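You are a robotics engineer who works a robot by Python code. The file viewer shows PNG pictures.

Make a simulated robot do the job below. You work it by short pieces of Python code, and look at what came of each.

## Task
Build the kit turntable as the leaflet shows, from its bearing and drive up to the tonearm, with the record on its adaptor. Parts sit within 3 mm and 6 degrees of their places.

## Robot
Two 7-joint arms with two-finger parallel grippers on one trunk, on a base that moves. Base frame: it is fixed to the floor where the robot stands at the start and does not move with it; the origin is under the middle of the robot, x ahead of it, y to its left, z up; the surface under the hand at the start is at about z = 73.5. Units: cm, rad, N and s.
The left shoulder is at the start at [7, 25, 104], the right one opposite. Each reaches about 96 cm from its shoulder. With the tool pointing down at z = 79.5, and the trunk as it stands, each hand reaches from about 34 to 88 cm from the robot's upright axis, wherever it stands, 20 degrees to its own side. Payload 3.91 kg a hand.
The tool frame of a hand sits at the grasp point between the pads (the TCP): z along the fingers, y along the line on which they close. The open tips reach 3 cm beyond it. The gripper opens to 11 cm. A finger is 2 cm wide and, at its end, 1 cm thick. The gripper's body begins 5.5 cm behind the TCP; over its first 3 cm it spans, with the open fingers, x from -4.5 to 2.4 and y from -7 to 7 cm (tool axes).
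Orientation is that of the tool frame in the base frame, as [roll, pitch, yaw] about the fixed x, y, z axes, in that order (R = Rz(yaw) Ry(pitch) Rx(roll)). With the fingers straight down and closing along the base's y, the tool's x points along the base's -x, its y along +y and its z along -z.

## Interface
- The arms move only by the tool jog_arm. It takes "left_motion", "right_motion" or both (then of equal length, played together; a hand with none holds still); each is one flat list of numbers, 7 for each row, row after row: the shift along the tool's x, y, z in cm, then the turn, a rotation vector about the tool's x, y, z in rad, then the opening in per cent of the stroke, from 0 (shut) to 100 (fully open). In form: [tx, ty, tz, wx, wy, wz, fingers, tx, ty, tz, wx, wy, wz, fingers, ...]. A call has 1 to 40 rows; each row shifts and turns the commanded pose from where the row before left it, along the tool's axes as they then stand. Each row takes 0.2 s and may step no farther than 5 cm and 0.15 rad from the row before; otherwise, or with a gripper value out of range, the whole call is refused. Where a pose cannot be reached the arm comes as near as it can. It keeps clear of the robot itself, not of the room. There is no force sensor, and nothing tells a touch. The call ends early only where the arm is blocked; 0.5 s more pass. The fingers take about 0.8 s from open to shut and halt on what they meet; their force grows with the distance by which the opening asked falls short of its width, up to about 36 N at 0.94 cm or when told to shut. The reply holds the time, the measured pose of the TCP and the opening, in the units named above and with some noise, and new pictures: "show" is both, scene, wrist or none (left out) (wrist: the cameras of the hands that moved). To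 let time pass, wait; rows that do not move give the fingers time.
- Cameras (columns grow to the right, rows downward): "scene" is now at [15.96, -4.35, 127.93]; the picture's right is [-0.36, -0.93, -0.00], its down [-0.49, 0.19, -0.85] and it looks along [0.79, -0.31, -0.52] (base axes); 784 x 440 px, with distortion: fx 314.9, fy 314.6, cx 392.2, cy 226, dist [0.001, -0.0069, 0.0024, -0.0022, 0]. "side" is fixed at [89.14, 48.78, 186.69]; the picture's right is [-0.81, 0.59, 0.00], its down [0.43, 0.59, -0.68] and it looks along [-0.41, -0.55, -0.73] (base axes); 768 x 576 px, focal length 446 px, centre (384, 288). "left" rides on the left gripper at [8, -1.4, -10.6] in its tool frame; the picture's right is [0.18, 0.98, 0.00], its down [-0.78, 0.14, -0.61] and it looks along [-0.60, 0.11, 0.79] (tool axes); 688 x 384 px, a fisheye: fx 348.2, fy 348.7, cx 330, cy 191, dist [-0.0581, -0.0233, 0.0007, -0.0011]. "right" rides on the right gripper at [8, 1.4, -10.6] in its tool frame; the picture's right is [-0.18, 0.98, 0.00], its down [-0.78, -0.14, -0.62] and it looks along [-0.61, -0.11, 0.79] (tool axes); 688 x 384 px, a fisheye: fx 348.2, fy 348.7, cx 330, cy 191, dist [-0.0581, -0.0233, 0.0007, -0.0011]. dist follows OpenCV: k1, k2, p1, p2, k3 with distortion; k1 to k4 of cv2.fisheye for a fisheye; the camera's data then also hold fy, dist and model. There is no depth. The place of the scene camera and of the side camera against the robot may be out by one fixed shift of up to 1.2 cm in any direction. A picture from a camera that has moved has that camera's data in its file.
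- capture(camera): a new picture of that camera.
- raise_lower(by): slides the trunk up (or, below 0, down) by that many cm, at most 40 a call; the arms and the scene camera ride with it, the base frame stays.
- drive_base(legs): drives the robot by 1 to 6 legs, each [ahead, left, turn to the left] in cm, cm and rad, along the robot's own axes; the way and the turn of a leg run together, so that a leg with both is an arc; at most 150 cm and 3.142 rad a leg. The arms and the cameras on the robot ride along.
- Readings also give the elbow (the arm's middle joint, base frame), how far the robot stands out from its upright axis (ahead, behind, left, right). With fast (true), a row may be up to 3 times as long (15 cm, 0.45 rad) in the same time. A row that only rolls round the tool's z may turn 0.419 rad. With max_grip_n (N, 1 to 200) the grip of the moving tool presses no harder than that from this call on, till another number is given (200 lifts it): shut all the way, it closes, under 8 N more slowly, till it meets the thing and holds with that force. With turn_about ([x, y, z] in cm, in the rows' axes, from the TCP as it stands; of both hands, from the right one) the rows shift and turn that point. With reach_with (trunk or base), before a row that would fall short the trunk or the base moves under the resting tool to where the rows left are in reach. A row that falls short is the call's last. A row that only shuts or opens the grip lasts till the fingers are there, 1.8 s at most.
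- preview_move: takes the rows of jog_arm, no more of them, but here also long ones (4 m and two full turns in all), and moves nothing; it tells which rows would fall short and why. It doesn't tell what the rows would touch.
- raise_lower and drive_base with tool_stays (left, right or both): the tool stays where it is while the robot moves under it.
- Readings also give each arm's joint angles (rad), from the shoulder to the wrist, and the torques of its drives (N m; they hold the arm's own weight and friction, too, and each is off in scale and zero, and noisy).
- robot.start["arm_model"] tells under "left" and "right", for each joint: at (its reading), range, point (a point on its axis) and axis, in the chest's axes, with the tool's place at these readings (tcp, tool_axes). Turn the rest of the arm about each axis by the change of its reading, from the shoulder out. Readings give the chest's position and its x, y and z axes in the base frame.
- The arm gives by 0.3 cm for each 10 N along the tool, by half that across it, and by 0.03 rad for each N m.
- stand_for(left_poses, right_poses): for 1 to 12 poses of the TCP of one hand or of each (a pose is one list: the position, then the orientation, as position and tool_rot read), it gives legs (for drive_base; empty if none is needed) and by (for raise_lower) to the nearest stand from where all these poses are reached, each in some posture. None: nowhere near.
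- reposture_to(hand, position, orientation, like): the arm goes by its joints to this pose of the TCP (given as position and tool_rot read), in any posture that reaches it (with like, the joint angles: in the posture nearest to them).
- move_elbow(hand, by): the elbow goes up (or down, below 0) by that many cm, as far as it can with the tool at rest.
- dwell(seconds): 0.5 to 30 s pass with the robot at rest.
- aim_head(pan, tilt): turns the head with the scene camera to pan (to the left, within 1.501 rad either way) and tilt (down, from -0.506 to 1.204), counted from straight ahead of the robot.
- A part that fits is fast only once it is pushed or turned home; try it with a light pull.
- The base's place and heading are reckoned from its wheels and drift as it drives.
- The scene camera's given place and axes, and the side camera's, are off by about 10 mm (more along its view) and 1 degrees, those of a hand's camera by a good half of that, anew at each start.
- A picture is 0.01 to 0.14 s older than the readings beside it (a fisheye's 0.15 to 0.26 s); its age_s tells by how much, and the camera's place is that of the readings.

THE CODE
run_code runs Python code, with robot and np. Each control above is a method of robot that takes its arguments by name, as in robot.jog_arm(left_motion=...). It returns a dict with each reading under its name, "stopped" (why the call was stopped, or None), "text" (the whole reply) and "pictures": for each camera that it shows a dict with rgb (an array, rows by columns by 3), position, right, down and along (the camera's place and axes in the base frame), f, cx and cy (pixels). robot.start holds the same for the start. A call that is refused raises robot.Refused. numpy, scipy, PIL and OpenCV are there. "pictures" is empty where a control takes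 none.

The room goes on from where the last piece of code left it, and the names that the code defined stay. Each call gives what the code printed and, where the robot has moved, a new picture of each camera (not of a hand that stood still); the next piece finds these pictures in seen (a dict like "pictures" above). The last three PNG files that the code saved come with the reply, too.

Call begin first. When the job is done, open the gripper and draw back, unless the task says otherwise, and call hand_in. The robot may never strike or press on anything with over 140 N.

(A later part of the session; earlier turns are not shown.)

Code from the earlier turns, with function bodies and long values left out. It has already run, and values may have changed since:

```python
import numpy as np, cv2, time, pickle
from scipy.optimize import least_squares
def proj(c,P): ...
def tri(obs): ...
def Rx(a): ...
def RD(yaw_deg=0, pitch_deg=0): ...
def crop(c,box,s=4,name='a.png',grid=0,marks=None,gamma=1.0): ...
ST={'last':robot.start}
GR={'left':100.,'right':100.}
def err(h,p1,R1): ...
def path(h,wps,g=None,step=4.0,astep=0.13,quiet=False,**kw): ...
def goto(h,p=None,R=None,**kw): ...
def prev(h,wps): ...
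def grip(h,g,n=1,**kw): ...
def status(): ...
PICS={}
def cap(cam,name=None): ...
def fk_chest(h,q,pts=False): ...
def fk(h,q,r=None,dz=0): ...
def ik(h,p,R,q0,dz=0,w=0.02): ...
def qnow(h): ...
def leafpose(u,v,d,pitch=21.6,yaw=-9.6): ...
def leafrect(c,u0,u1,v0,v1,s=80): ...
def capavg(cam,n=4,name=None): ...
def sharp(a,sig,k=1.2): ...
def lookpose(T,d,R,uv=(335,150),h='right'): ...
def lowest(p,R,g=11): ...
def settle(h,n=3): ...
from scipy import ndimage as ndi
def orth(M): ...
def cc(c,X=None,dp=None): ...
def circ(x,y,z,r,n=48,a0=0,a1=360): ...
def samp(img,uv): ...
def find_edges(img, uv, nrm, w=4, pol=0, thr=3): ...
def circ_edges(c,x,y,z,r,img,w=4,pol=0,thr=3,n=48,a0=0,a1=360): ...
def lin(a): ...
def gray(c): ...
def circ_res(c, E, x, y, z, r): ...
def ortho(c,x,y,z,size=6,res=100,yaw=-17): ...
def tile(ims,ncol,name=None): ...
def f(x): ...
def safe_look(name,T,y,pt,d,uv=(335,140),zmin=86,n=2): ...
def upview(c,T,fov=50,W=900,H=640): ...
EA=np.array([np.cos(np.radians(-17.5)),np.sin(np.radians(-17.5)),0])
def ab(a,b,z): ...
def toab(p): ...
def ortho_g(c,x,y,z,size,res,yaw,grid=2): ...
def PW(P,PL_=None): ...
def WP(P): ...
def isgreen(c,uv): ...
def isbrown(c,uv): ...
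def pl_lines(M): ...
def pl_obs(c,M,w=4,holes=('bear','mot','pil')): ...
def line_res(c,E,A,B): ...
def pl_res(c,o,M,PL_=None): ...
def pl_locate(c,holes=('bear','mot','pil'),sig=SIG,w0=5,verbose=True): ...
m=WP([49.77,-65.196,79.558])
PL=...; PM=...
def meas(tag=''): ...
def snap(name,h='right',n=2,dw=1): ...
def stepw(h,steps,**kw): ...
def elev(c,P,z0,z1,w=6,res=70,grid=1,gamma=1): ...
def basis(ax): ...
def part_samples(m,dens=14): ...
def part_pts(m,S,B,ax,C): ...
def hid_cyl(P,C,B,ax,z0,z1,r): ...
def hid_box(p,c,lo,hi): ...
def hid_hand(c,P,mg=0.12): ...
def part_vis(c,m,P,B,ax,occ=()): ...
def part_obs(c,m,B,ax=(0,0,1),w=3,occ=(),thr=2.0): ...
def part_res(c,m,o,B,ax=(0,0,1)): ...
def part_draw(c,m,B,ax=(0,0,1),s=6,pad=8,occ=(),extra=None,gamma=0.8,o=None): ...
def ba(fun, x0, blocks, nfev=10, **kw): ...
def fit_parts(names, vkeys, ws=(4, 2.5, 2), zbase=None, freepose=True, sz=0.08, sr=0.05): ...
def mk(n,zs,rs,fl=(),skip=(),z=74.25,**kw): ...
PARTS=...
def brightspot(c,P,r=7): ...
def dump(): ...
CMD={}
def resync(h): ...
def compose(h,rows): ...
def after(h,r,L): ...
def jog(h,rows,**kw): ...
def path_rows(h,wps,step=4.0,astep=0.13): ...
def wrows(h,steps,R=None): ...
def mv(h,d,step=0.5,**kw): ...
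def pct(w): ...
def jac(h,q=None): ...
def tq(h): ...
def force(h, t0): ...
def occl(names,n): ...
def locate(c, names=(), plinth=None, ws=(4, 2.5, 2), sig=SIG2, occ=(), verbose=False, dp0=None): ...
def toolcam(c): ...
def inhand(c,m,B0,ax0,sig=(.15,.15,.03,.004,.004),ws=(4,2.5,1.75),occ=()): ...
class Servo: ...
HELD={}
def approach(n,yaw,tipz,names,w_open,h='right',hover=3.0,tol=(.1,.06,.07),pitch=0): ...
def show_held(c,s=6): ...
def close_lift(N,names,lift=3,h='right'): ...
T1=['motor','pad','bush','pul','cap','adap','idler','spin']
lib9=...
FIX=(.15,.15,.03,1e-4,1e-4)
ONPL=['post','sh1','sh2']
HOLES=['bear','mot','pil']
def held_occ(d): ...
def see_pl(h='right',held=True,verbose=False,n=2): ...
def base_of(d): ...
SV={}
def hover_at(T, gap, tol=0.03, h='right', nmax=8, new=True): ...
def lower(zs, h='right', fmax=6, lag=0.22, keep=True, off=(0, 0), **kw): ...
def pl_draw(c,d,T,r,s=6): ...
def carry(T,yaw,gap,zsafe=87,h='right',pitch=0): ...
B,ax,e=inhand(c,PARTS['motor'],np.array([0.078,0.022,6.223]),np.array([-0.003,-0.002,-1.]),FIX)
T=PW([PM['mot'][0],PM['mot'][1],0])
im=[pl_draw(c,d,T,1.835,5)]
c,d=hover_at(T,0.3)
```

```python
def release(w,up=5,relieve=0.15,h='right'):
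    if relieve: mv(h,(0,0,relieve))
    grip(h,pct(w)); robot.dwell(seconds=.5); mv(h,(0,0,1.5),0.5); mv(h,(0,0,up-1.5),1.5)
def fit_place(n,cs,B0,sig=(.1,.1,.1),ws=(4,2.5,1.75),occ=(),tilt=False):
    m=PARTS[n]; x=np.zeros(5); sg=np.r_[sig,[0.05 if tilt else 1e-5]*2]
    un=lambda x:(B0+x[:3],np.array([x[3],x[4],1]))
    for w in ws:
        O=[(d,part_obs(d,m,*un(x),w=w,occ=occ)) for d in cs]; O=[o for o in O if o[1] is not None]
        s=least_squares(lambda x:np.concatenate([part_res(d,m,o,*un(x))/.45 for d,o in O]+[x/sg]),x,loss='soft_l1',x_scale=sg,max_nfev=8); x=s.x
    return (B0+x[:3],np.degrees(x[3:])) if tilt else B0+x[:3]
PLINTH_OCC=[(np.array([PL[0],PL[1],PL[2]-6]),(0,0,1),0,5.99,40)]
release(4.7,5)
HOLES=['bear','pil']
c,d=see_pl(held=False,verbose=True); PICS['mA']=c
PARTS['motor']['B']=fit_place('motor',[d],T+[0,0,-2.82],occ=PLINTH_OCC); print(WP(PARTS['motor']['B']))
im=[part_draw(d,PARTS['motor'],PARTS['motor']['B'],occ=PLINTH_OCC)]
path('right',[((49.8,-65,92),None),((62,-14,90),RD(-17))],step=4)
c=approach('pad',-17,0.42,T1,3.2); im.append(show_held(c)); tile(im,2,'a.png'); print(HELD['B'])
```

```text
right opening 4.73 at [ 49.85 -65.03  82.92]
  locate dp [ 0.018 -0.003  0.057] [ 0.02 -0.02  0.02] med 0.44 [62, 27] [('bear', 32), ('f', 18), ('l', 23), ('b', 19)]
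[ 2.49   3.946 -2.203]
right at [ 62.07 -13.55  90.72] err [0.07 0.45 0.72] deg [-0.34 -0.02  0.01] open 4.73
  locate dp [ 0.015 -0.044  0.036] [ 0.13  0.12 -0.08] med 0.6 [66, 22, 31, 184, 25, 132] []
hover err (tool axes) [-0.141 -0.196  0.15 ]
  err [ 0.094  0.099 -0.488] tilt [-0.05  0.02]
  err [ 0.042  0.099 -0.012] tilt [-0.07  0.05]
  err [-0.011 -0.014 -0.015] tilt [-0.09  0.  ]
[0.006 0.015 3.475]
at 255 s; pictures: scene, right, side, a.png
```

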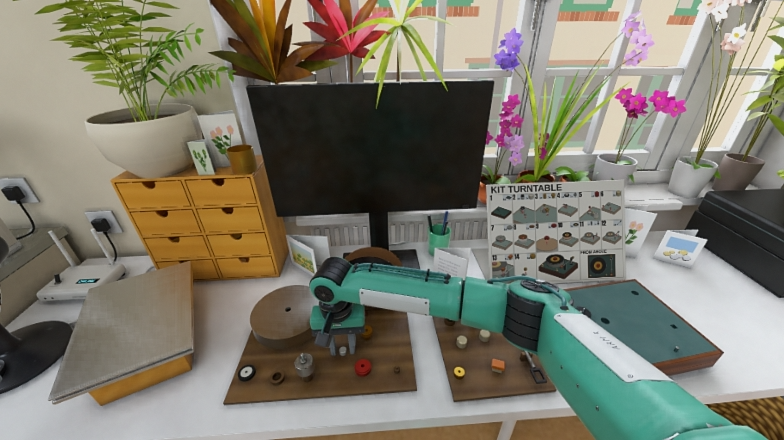

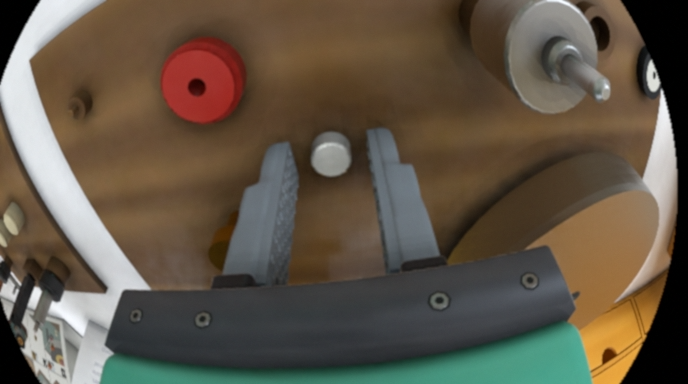

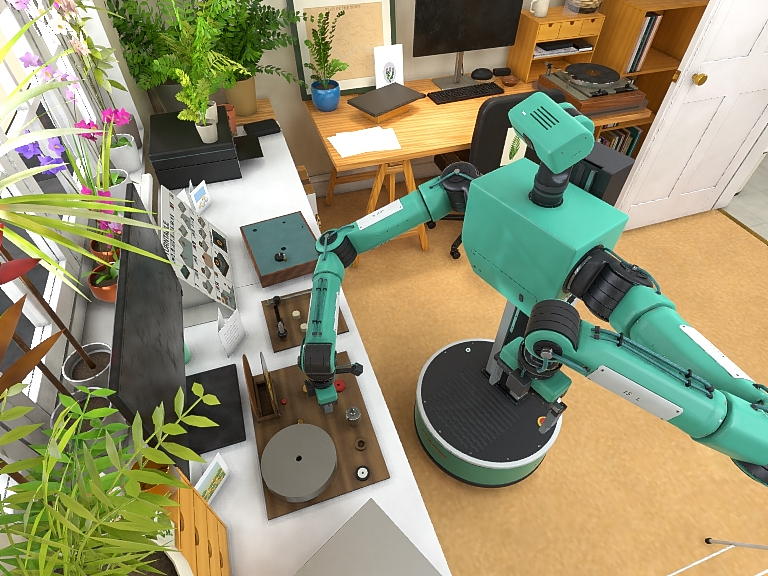

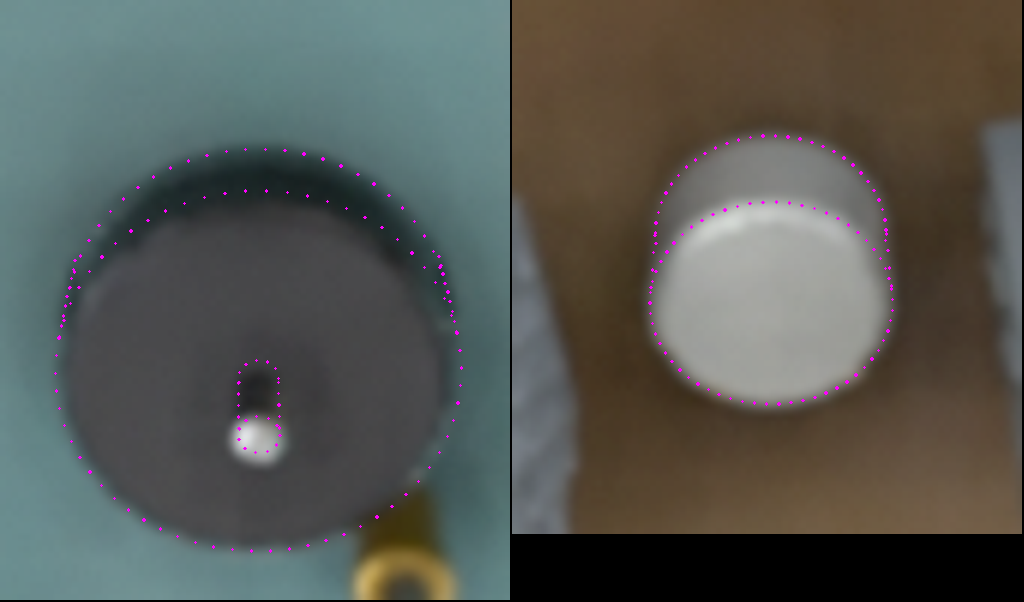

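```python
lib10=r'''
def rls(f,x,sig,it=4,k=1.5):
    sig=np.array(sig,float); x=x.copy()
    for i in range(it):
        r=f(x); J=np.array([(f(x+np.eye(len(x))[j]*1e-5)-r)/1e-5 for j in range(len(x))]).T*sig; w=1/(1+(r/k)**2)
        dx=-np.linalg.solve(J.T@(J*w[:,None])+np.eye(len(x)),J.T@(w*r)+x/sig)*sig; x=x+dx
        if np.abs(dx).max()<3e-4: break
    return x,f(x)
def inhand(c,m,B0,ax0,sig=(.15,.15,.015,1e-4,1e-4),ws=(4,2.5,1.75),occ=()):
    t=toolcam(c); x=np.zeros(5)
    def un(x): a=np.array(ax0)+[x[3],x[4],0]; return B0+x[:3],a/np.linalg.norm(a)
    for w in ws:
        o=part_obs(t,m,*un(x),w=w,occ=occ)
        if o is None: print('inhand: nothing seen'); return B0,ax0,9
        x,r=rls(lambda x:part_res(t,m,o,*un(x))/0.8,x,sig,k=.7)
    return un(x)+(float(np.median(np.abs(r))*.8),)
def fit_place(n,cs,B0,sig=(.1,.1,.02),ws=(4,2.5,1.75),occ=(),tilt=False,m=None):
    m=m or PARTS[n]; x=np.zeros(5); sg=np.r_[sig,[0.05 if tilt else 1e-5]*2]
    un=lambda x:(B0+x[:3],np.array([x[3],x[4],1]))
    for w in ws:
        O=[(d,part_obs(d,m,*un(x),w=w,occ=occ)) for d in cs]; O=[o for o in O if o[1] is not None]
        x,r=rls(lambda x:np.concatenate([part_res(d,m,o,*un(x))/.8 for d,o in O]),x,sg,k=.7)
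    return (B0+x[:3],np.degrees(x[3:])) if tilt else B0+x[:3]
'''
open('/workdir/lib10.py','w').write(lib10); exec(lib10)
FIX=(.15,.15,.015,1e-4,1e-4)
PARTS['motor']['skip']=((0,0),(0,1),(0,2),(1,0))
PARTS['motor']['B']=fit_place('motor',[cc(PICS['mA'])],T+[0,0,-2.82]); print(WP(PARTS['motor']['B']))
im=close_lift(10,T1); T1.remove('pad')
T=PW([0,0,0]); ONPL=['post','sh1','sh2','motor']
carry(T,49,4.0)
c,d=see_pl(verbose=True); PICS['mB']=c; print(base_of(d)-T, inhand(c,PARTS['pad'],HELD['B'],HELD['ax']))
im.append(pl_draw(c,d,T,.92,5)); tile(im,3,'a.png')
```

```text
[ 2.54   4.306 -2.819]
right opening 1.7 at [65.04 -9.62 77.86]
before [0.006 0.015 3.475] closed [0.03  0.027 3.475] [ 0.002 -0.    -1.   ] 0.17 open 1.7
lifted [0.031 0.031 3.475] [ 0.002 -0.    -1.   ] 0.23 open 1.7
right at [ 46.52 -69.02  86.94] err [-0.016 -0.069 -0.182] deg [0.13 0.24 0.08] open 1.7
  locate dp [ 0.034 -0.012  0.052] [ 0.08  0.   -0.1 ] med 0.42 [27, 59] [('bear', 32), ('pil', 32), ('f', 14), ('l', 29), ('b', 30), ('r', 7)]
[ 0.028 -0.032  3.9  ] (array([0.024, 0.002, 3.475]), array([ 0.002, -0.   , -1.   ]), 0.17535249035713615)
at 268 s; pictures: scene, right, side, a.png
```

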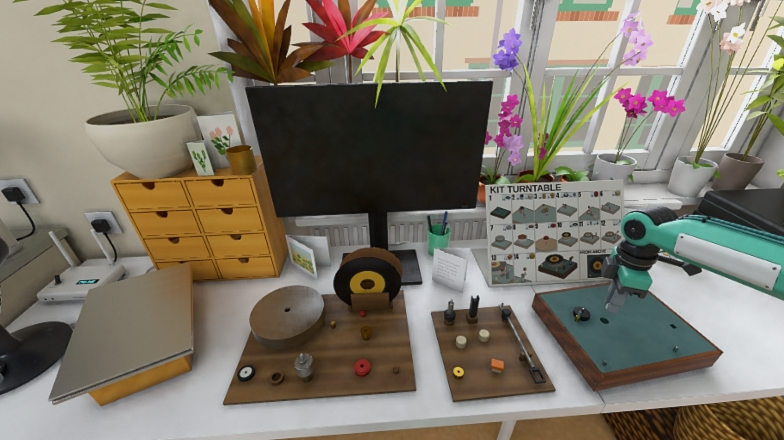

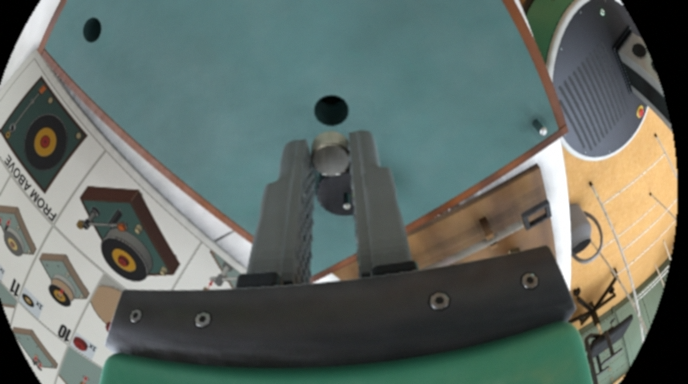

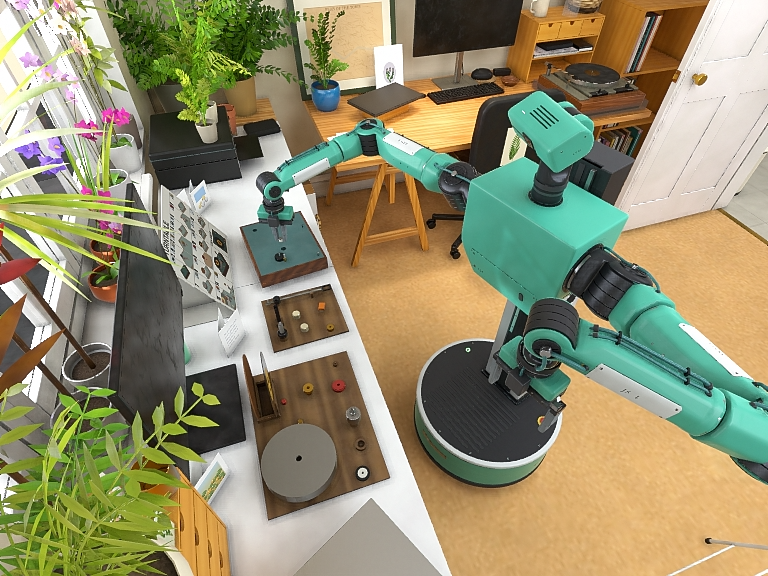

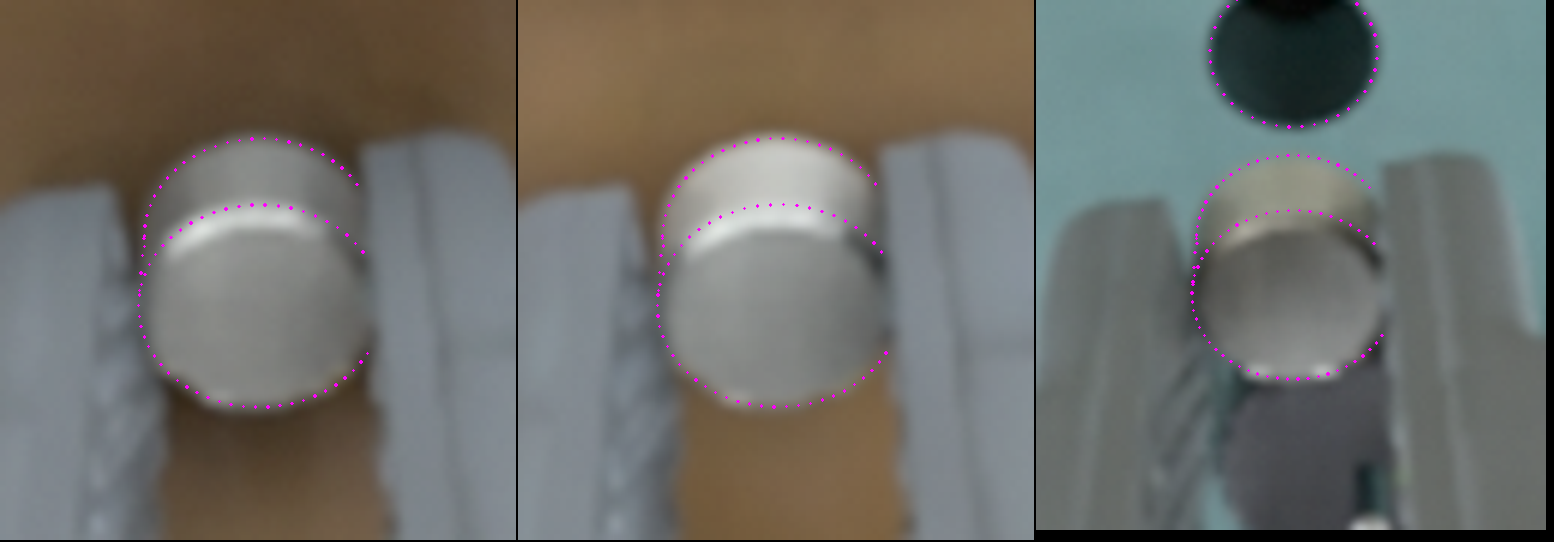

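```python
HELD['B']=np.array([0.02,0.012,3.475])
c,d=hover_at(T,0.3); im=[pl_draw(c,d,T,.92,6)]
ok=lower([-0.1,-0.33]); im.append(pl_draw(SV['c'],SV['d'],T,.92,6)); tile(im,2,'a.png')
```

```text
locate dp [ 0.05  -0.016  0.061] [ 0.09 -0.02 -0.09] med 0.44 [27, 58] [('bear', 32), ('pil', 32), ('f', 14), ('l', 29), ('b', 30), ('r', 7)]
  base-target [ 0.067 -0.04   3.919] tilt [ 0.09 -0.22]
  base-target [-0.002  0.022  0.721] tilt [ 0.12 -0.23]
  base-target [-0.006 -0.028  0.391] tilt [ 0.1  -0.27]
  aim -0.10 base [-0.054  0.01  -0.105] F [-0.4  0.1  0.3] slip [ 0.02 -0.02 -0.03]
  aim -0.33 base [-0.068 -0.011 -0.35 ] F [-0.3  0.2  0.4] slip [ 0.03 -0.   -0.04]
at 273 s; pictures: scene, right, side, a.png
```

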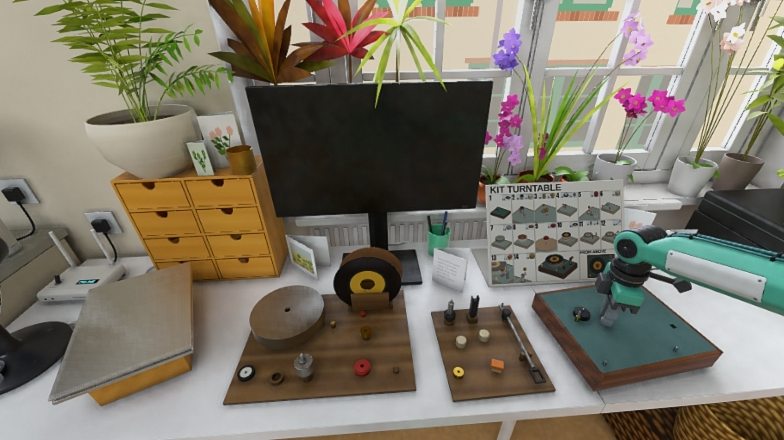

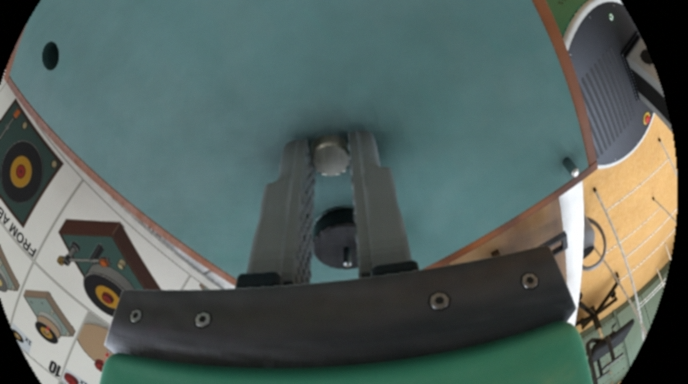

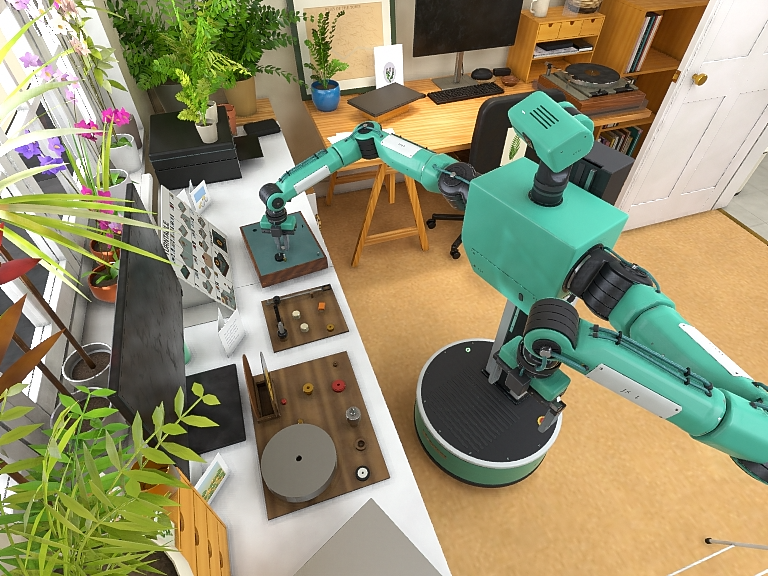

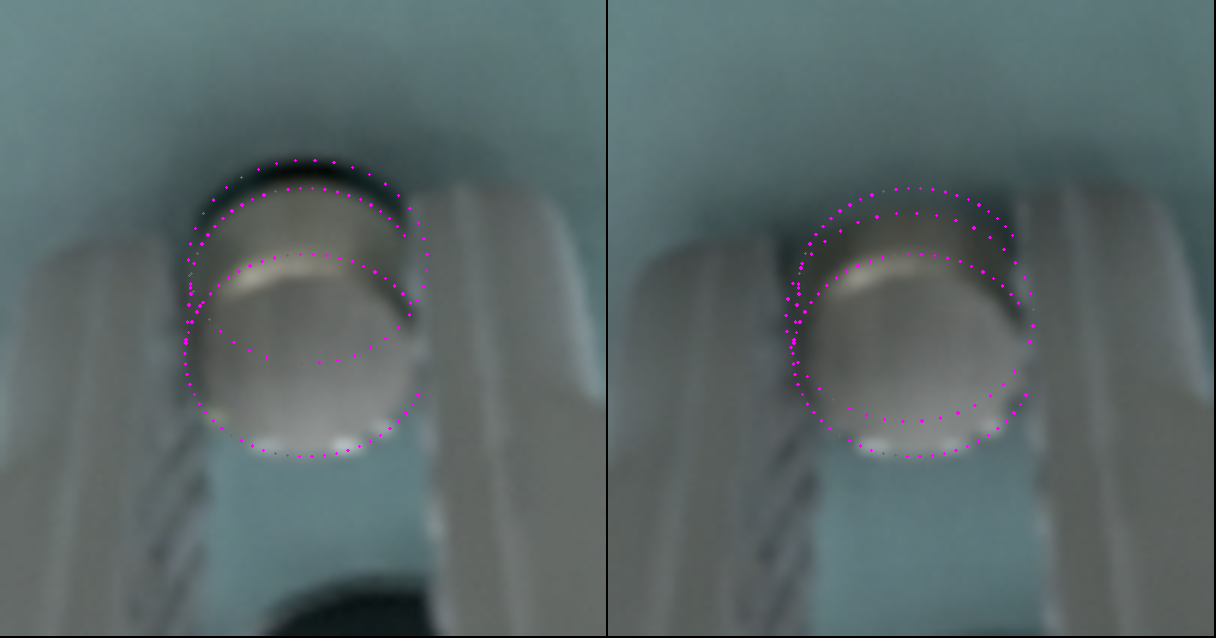

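```python
grip('right',pct(2.4)); c=snap(None); im=[crop(c,(290,110,375,195),6,None,gamma=.7)]
mv('right',(0,0,1.5)); mv('right',(0,0,4),2); GR['right']=100
c=safe_look('padv',PW([0,0,-1]),73,-33,21,uv=(335,170),zmin=84,n=4); d=locate(c,ONPL,HOLES,verbose=True)
uv=proj(d,PW([0,0,0]))[0]
im.append(crop(c,(uv[0]-32,uv[1]-32,uv[0]+32,uv[1]+32),8,None,gamma=.55,marks=proj(d,np.vstack([circ(*PW([0,0,z]),.85,30) for z in(-1.8,)]))))
tile(im,2,'a.png'); print(WP(d['position']))
```

```text
right opening 2.35 at [ 46.4  -68.88  82.64]
padv [ 46.39 -68.35  87.29] [ 0.23  0.   -0.02] [ 0.983  1.442 -1.192  1.667  0.986 -1.669 -1.026]
  locate dp [-0.048  0.032  0.006] [-0.14 -0.01  0.03] med 0.49 [9, 80] [('bear', 32), ('pil', 14), ('f', 14), ('b', 21)]
[-1.785 -0.778 20.44 ]
at 278 s; pictures: scene, right, side, a.png
```

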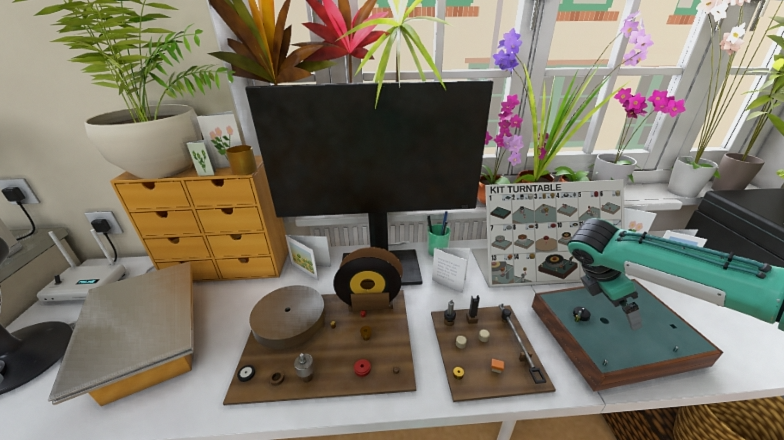

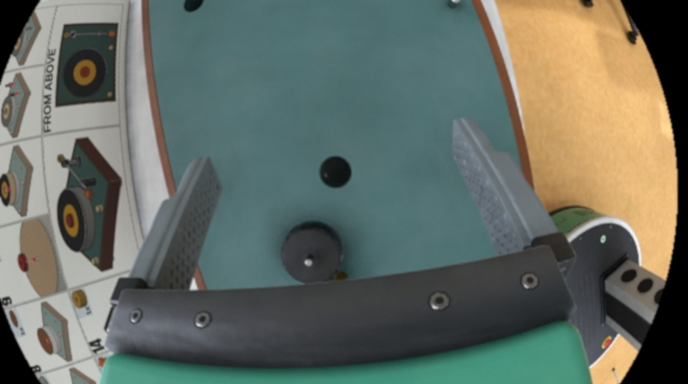

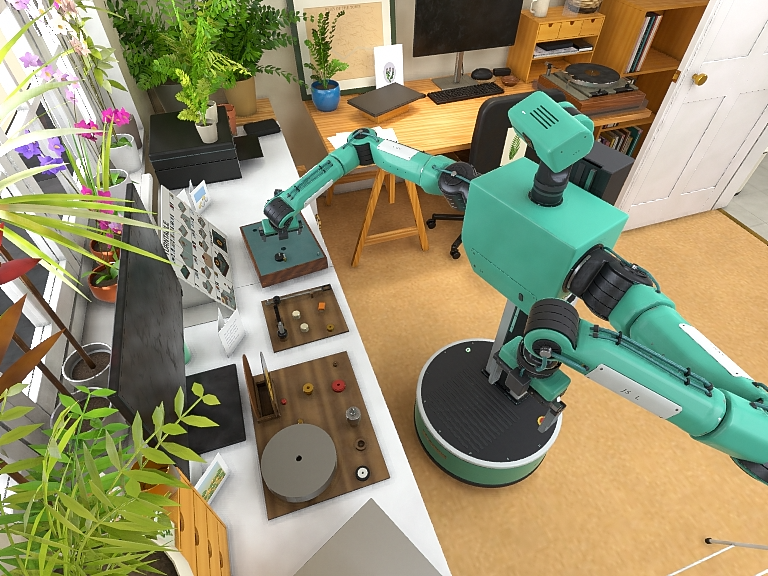

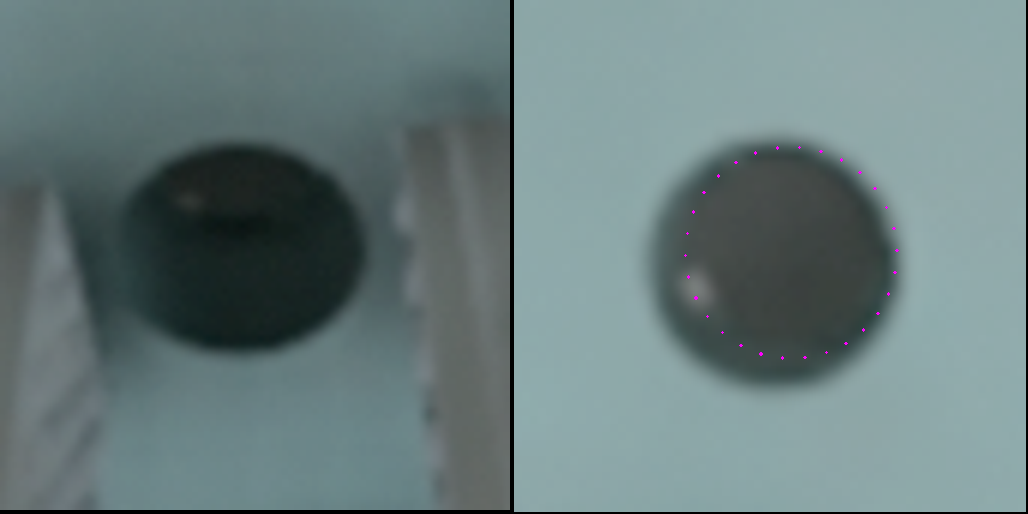

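```python
Tm=PW([2.5,4.33,1.5])
for k,(y,pt) in {'mC':(20,-5),'mD':(-70,-15),'mE':(-17,5)}.items():
    c=safe_look(k,Tm,y,pt,18,uv=(335,170),zmin=84,n=3); locate(c,['post','sh1','sh2'],HOLES,verbose=True,occ=occl(['motor'],None))
ds=[cc(PICS[k]) for k in('mA','padv','mC','mD','mE')]
B,tl=fit_place('motor',ds,PARTS['motor']['B'],sig=(.1,.1,.1),tilt=True); print(WP(B),tl)
B=fit_place('motor',ds,PARTS['motor']['B'],sig=(.1,.1,.1)); print(WP(B)); PARTS['motor']['B']=B
def blob(c,P,r=7):
    uv=proj(c,P)[0]; x0,y0=int(round(uv[0]))-r,int(round(uv[1]))-r
    g=c['rgb'].astype(float).min(2)[y0:y0+2*r+1,x0:x0+2*r+1]; lo=np.median(g); w=np.clip((g-lo)/(0.5*(g.max()-lo))-0.5,0,1)
    cy,cx=ndi.center_of_mass(w); return (x0+cx,y0+cy)
P,e=tri([(d,blob(d,B+[0,0,5.2])) for d in ds]); print('shaft tip',WP(P),e)
tile([part_draw(d,PARTS['motor'],B,s=4) for d in ds],5,'a.png')
path('right',[((50,-60,98),RD(-17)),(ab(62,-12,101),RD(-17,10))])
safe_look('r0',ab(80,3,84),10,25,36,zmin=96)
safe_look('r1',ab(80,3,84),-17,-5,36,zmin=97)
tile([PICS[k]['rgb'] for k in('r0','r1')],2,'b.png')
```

```text
mC [ 47.13 -65.67  87.43] [-0.02  0.13  0.14] [ 0.927  1.485 -1.07   1.538  1.499 -1.51  -0.302]
  locate dp [ 0.    -0.069 -0.111] [ 0.03 -0.09 -0.09] med 0.26 [65, 16] [('bear', 32), ('pil', 32), ('l', 36), ('b', 32), ('r', 20)]
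mD [ 49.67 -63.99  86.96] [ 0.12 -0.22 -0.23] [ 0.881  1.391 -0.983  1.354  1.723 -1.562  1.136]
  locate dp [0.006 0.1   0.107] [0.06 0.02 0.01] med 0.37 [64, 28, 15] [('bear', 32), ('f', 32), ('l', 36), ('b', 9)]
mE [ 45.87 -63.6   87.02] [-0.17  0.06 -0.09] [ 0.775  1.6   -1.014  1.705  1.52  -1.25   0.424]
  locate dp [-0.008  0.078  0.093] [-0.09 -0.09  0.15] med 0.4 [64, 29] [('bear', 32), ('f', 21), ('l', 30), ('b', 29)]
[ 2.507  4.324 -2.903] [0.784 0.758]
[ 2.55   4.386 -2.912]
shaft tip [2.561 4.401 2.198] [0.2, 0.2, 0.3, 0.6, 0.5]
right at [ 55.48 -30.19 101.07] err [-0.042 -0.102  0.07 ] deg [ 0.08 -0.05 -0.15] open 11.02
r0 [ 59.26 -23.06  99.36] [0.24 0.02 0.05] [ 1.241  0.89  -1.091  2.039  1.138 -1.576  0.86 ]
r1 [ 70.27 -17.62 105.78] [0.1  0.14 0.31] [ 1.604  0.461 -1.326  1.21   1.583 -1.866  1.058]
at 295 s; pictures: scene, right, side, a.png, b.png
```

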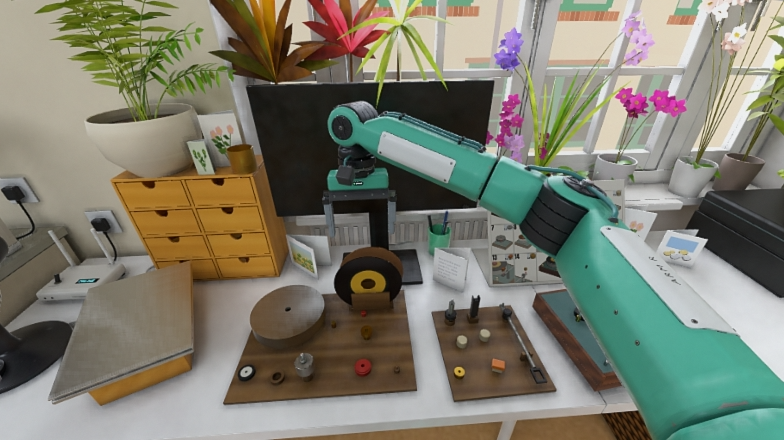

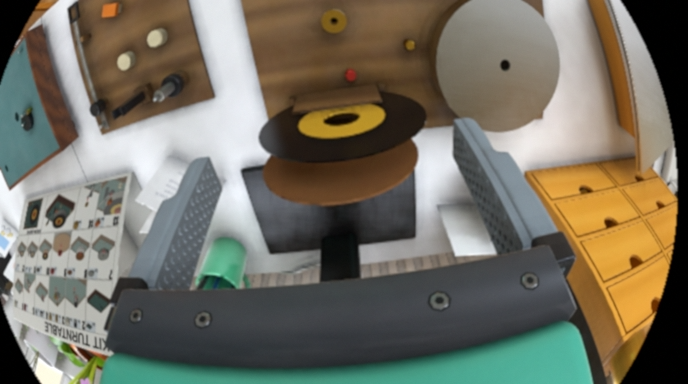

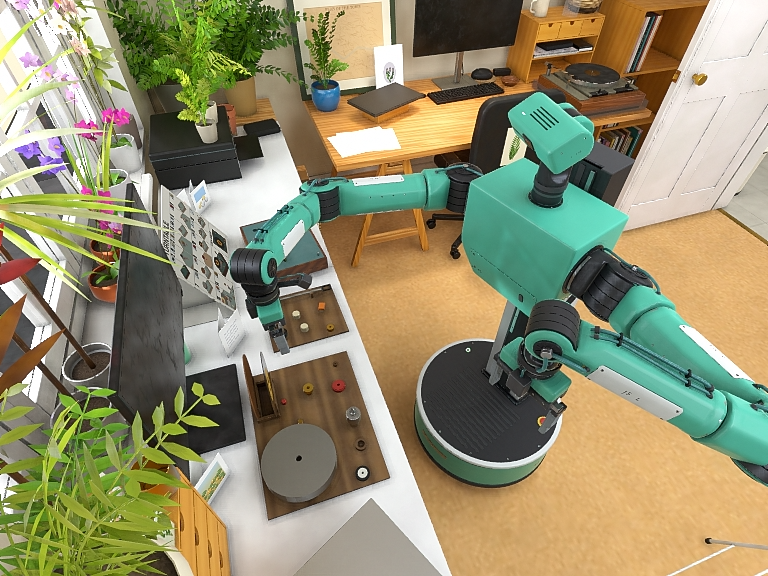

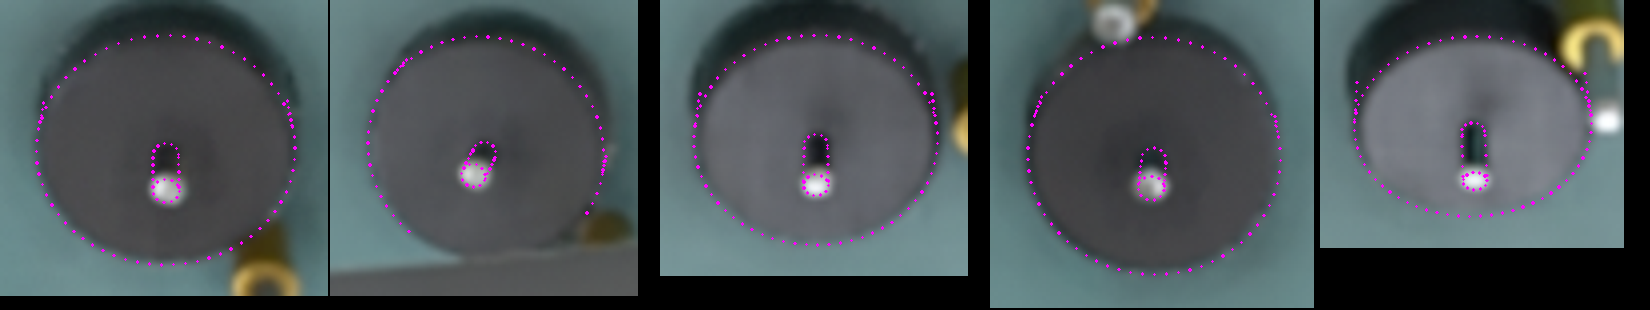

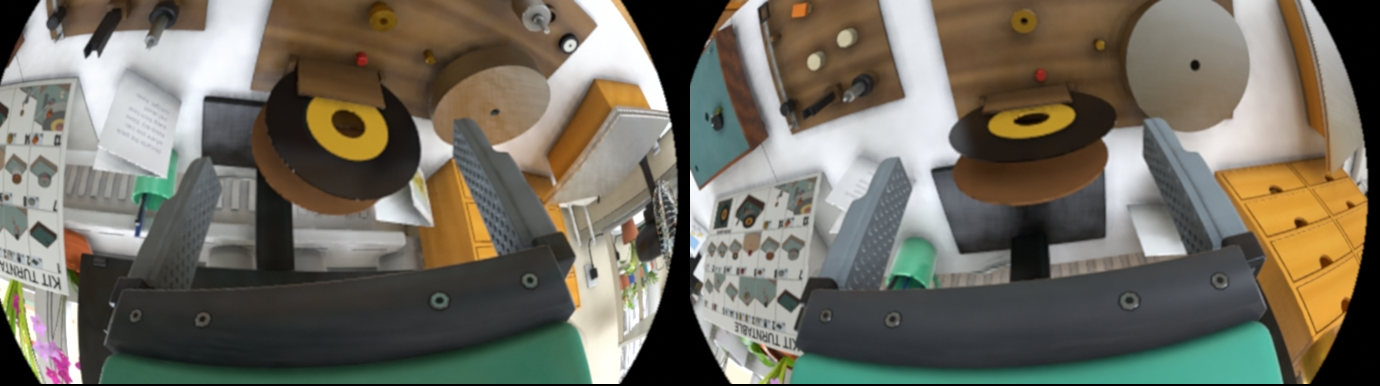

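```python
for k in('r0','r1'): locate(PICS[k],T1,verbose=True)
Pc,e=tri([(cc(PICS['r0']),(348,122)),(cc(PICS['r1']),(343,118)),(cc(PICS['low2']),(344,247))]); print(Pc,toab(Pc),e)
def circ3(C,n,r,N=72):
    n=np.array(n,float); n/=np.linalg.norm(n); ref=np.array([0,0,1.]) if abs(n[2])<.8 else np.array([1.,0,0])
    e1=np.cross(n,ref); e1/=np.linalg.norm(e1); e2=np.cross(n,e1); a=np.linspace(0,2*np.pi,N,endpoint=False)
    rad=np.cos(a)[:,None]*e1+np.sin(a)[:,None]*e2; return C+r*rad,np.cross(n,rad)
def fit_disc(cs,C,n,rs,test,ws=(8,4,2.5),sig=(1,1,1,.1,.1),sr=.3,N=90):
    # concentric circles in one plane; test(c,E,nr_out,k) says which edge points are good
    n=np.array(n,float); ref=np.array([0,0,1.]) if abs(n[2])<.8 else np.array([1.,0,0]); e1=np.cross(n,ref); e1/=np.linalg.norm(e1); e2=np.cross(n,e1)
    x=np.zeros(5+len(rs)); sg=np.r_[sig,[sr]*len(rs)]
    un=lambda x:(C+x[:3],n+x[3]*e1+x[4]*e2,np.array(rs)+x[5:])
    for w in ws:
        O=[]; C_,n_,r_=un(x)
        for c in cs:
            for k,r in enumerate(r_):
                P,T=circ3(C_,n_,r,N); uv=proj(c,P); t=proj(c,P+T*.02)-uv; nr=np.c_[t[:,1],-t[:,0]]/np.linalg.norm(t,axis=1)[:,None]
                nr*=np.sign(((proj(c,P+(P-C_)*.01)-uv)*nr).sum(1))[:,None]
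                E,ok,b=find_edges(c['rgb'].astype(float),uv,nr,w,0,2.5); ok&=~hid_hand(c,P)&test(c,E,nr,k)
                v=P-c['position']; ok&=(v@c['along'])>0.55*np.linalg.norm(v,axis=1)
                if ok.sum()>2: O.append((c,k,ok,E[ok],nr[ok]))
        def f(x):
            C_,n_,r_=un(x); return np.concatenate([((proj(c,circ3(C_,n_,r_[k],N)[0][ok])-E)*nr).sum(1) for c,k,ok,E,nr in O])/.6
        x,r=rls(f,x,sg,it=6,k=max(1,w/2))
    C_,n_,r_=un(x); print('disc fit: pts',len(r),'med px',round(np.median(np.abs(r))*.6,2)); return C_,n_/np.linalg.norm(n_),r_
def col(c,uv): return np.stack([samp(c['rgb'][...,k].astype(float),uv) for k in range(3)],-1)
def isyellow(v): return (v[:,0]>v[:,2]*2.0)&(v[:,1]>v[:,0]*.68)&(v[:,0]>70)
def isblack(v): return (v.max(1)<95)&(v.max(1)-v.min(1)<18)
def ismat(v): return (v[:,0]>v[:,1]*1.3)&(v[:,1]>v[:,2]*1.15)&(v[:,1]<v[:,0]*.72)&(v[:,1]>v[:,0]*.45)
def rectest(c,E,nr,k):
    i,o=col(c,E-nr*2.5),col(c,E+nr*2.5)
    return [isblack(i)&~isblack(o),isyellow(i)&isblack(o),isyellow(o)&~isyellow(i)][k]
cs=[cc(PICS[k]) for k in('r0','r1','low2','u7','u3','t1b')]
RC=fit_disc(cs,Pc,EA,[8.7,4.55,1.85],rectest); print(RC,toab(RC[0]))
def mattest(c,E,nr,k): return ismat(col(c,E-nr*2.5))&~ismat(col(c,E+nr*2.5))&~(isblack(col(c,E+nr*2.5))&False)
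MC=fit_disc(cs[:2],RC[0]+EA*3.0,RC[1],[8.75],mattest,sig=(1,1,1,.02,.05),sr=.15); print(MC,toab(MC[0]))
tile([crop(c,(230,40,470,290),3,None,marks=proj(c,np.vstack([circ3(RC[0],RC[1],r)[0] for r in RC[2]]+[circ3(MC[0],MC[1],MC[2][0])[0]]))) for c in cs[:3]],3,'a.png')
print(toab(PARTS['pul']['B']),toab(PARTS['cap']['B']),ST['last']['right_elbow'])
```

```text
locate dp [-0.244  0.018 -0.029] [-0.04 -0.17 -0.03] med 0.44 [128, 51, 53, 166, 155] []
  locate dp [ 0.    -0.069 -0.111] [-0.02  0.02 -0.02] med 0.64 [111, 51, 53] []
[ 76.025 -19.515  82.913] [78.375  4.25  82.913] [0.9, 0.7, 0.4]
disc fit: pts 773 med px 0.24
(array([ 75.944, -19.605,  83.032]), array([ 0.954, -0.301, -0.006]), array([8.711, 4.53 , 1.826])) [78.324  4.139 83.032]
disc fit: pts 87 med px 0.52
(array([ 79.384, -21.542,  82.768]), array([ 0.958, -0.27 , -0.101]), array([8.654])) [82.188  3.326 82.768]
[72.747 13.297 74.288] [75.898  5.777 74.326] [43.78, -40.84, 115.59]
at 295 s; pictures: none, as the robot has not moved
```

```python
PARTS['plat']=dict(B=np.array([78.98,0.86,75.7]),zs=[0,3.3],rs=[9.2],fl=[(1,.72)],skip=(),ontray=False)
pk=['r0','r1','low1','t1d','t1b','u4','u5','u3','u7','t1a']
for k in pk:
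    if 'dp' not in PICS[k]: locate(PICS[k],T1)
fit_parts(['plat'],pk,ws=(7,4,2.5,2),freepose=False,sz=.3,sr=.2)
m=PARTS['plat']; print(toab(m['B']))
tile([part_draw(cc(PICS[k]),m,m['B'],s=3) for k in('r1','low1','t1d','r0')],2,'a.png')
tile([crop(PICS['r0'],(280,45,400,125),6,None,grid=10,gamma=.7),crop(PICS['r1'],(280,70,400,130),6,None,grid=10,gamma=.7),crop(PICS['low2'],(280,165,400,245),6,None,grid=10,gamma=.7),crop(PICS['u3'],(250,185,380,270),6,None,grid=10,gamma=.7)],2,'b.png')
```

```text
Traceback (most recent call last):
  File "code37", line 6, in <module>
    fit_parts(['plat'],pk,ws=(7,4,2.5,2),freepose=False,sz=.3,sr=.2)
    ~~~~~~~~~^^^^^^^^^^^^^^^^^^^^^^^^^^^^^^^^^^^^^^^^^^^^^^^^^^^^^^^
IndexError: list index out of range
at 295 s; pictures: none, as the robot has not moved
```

```python
PARTS['plat']['ontray']=True
fit_parts(['plat'],pk,ws=(7,4,2.5,2),freepose=False,sz=.3,sr=.2)
m=PARTS['plat']; print(toab(m['B']))
tile([part_draw(cc(PICS[k]),m,m['B'],s=3) for k in('r1','low1','t1d','r0')],2,'a.png')
tile([crop(PICS['r0'],(280,45,400,125),6,None,grid=10,gamma=.7),crop(PICS['r1'],(280,70,400,130),6,None,grid=10,gamma=.7),crop(PICS['low2'],(280,165,400,245),6,None,grid=10,gamma=.7),crop(PICS['u3'],(250,185,380,270),6,None,grid=10,gamma=.7)],2,'b.png')
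```

```text
med px 0.21396483315351755
plat [78.902  0.806 75.643] zs [0.    3.405] rs [8.991] fl [0.68]
[75.008 24.495 75.643]
at 295 s; pictures: a.png, b.png
```

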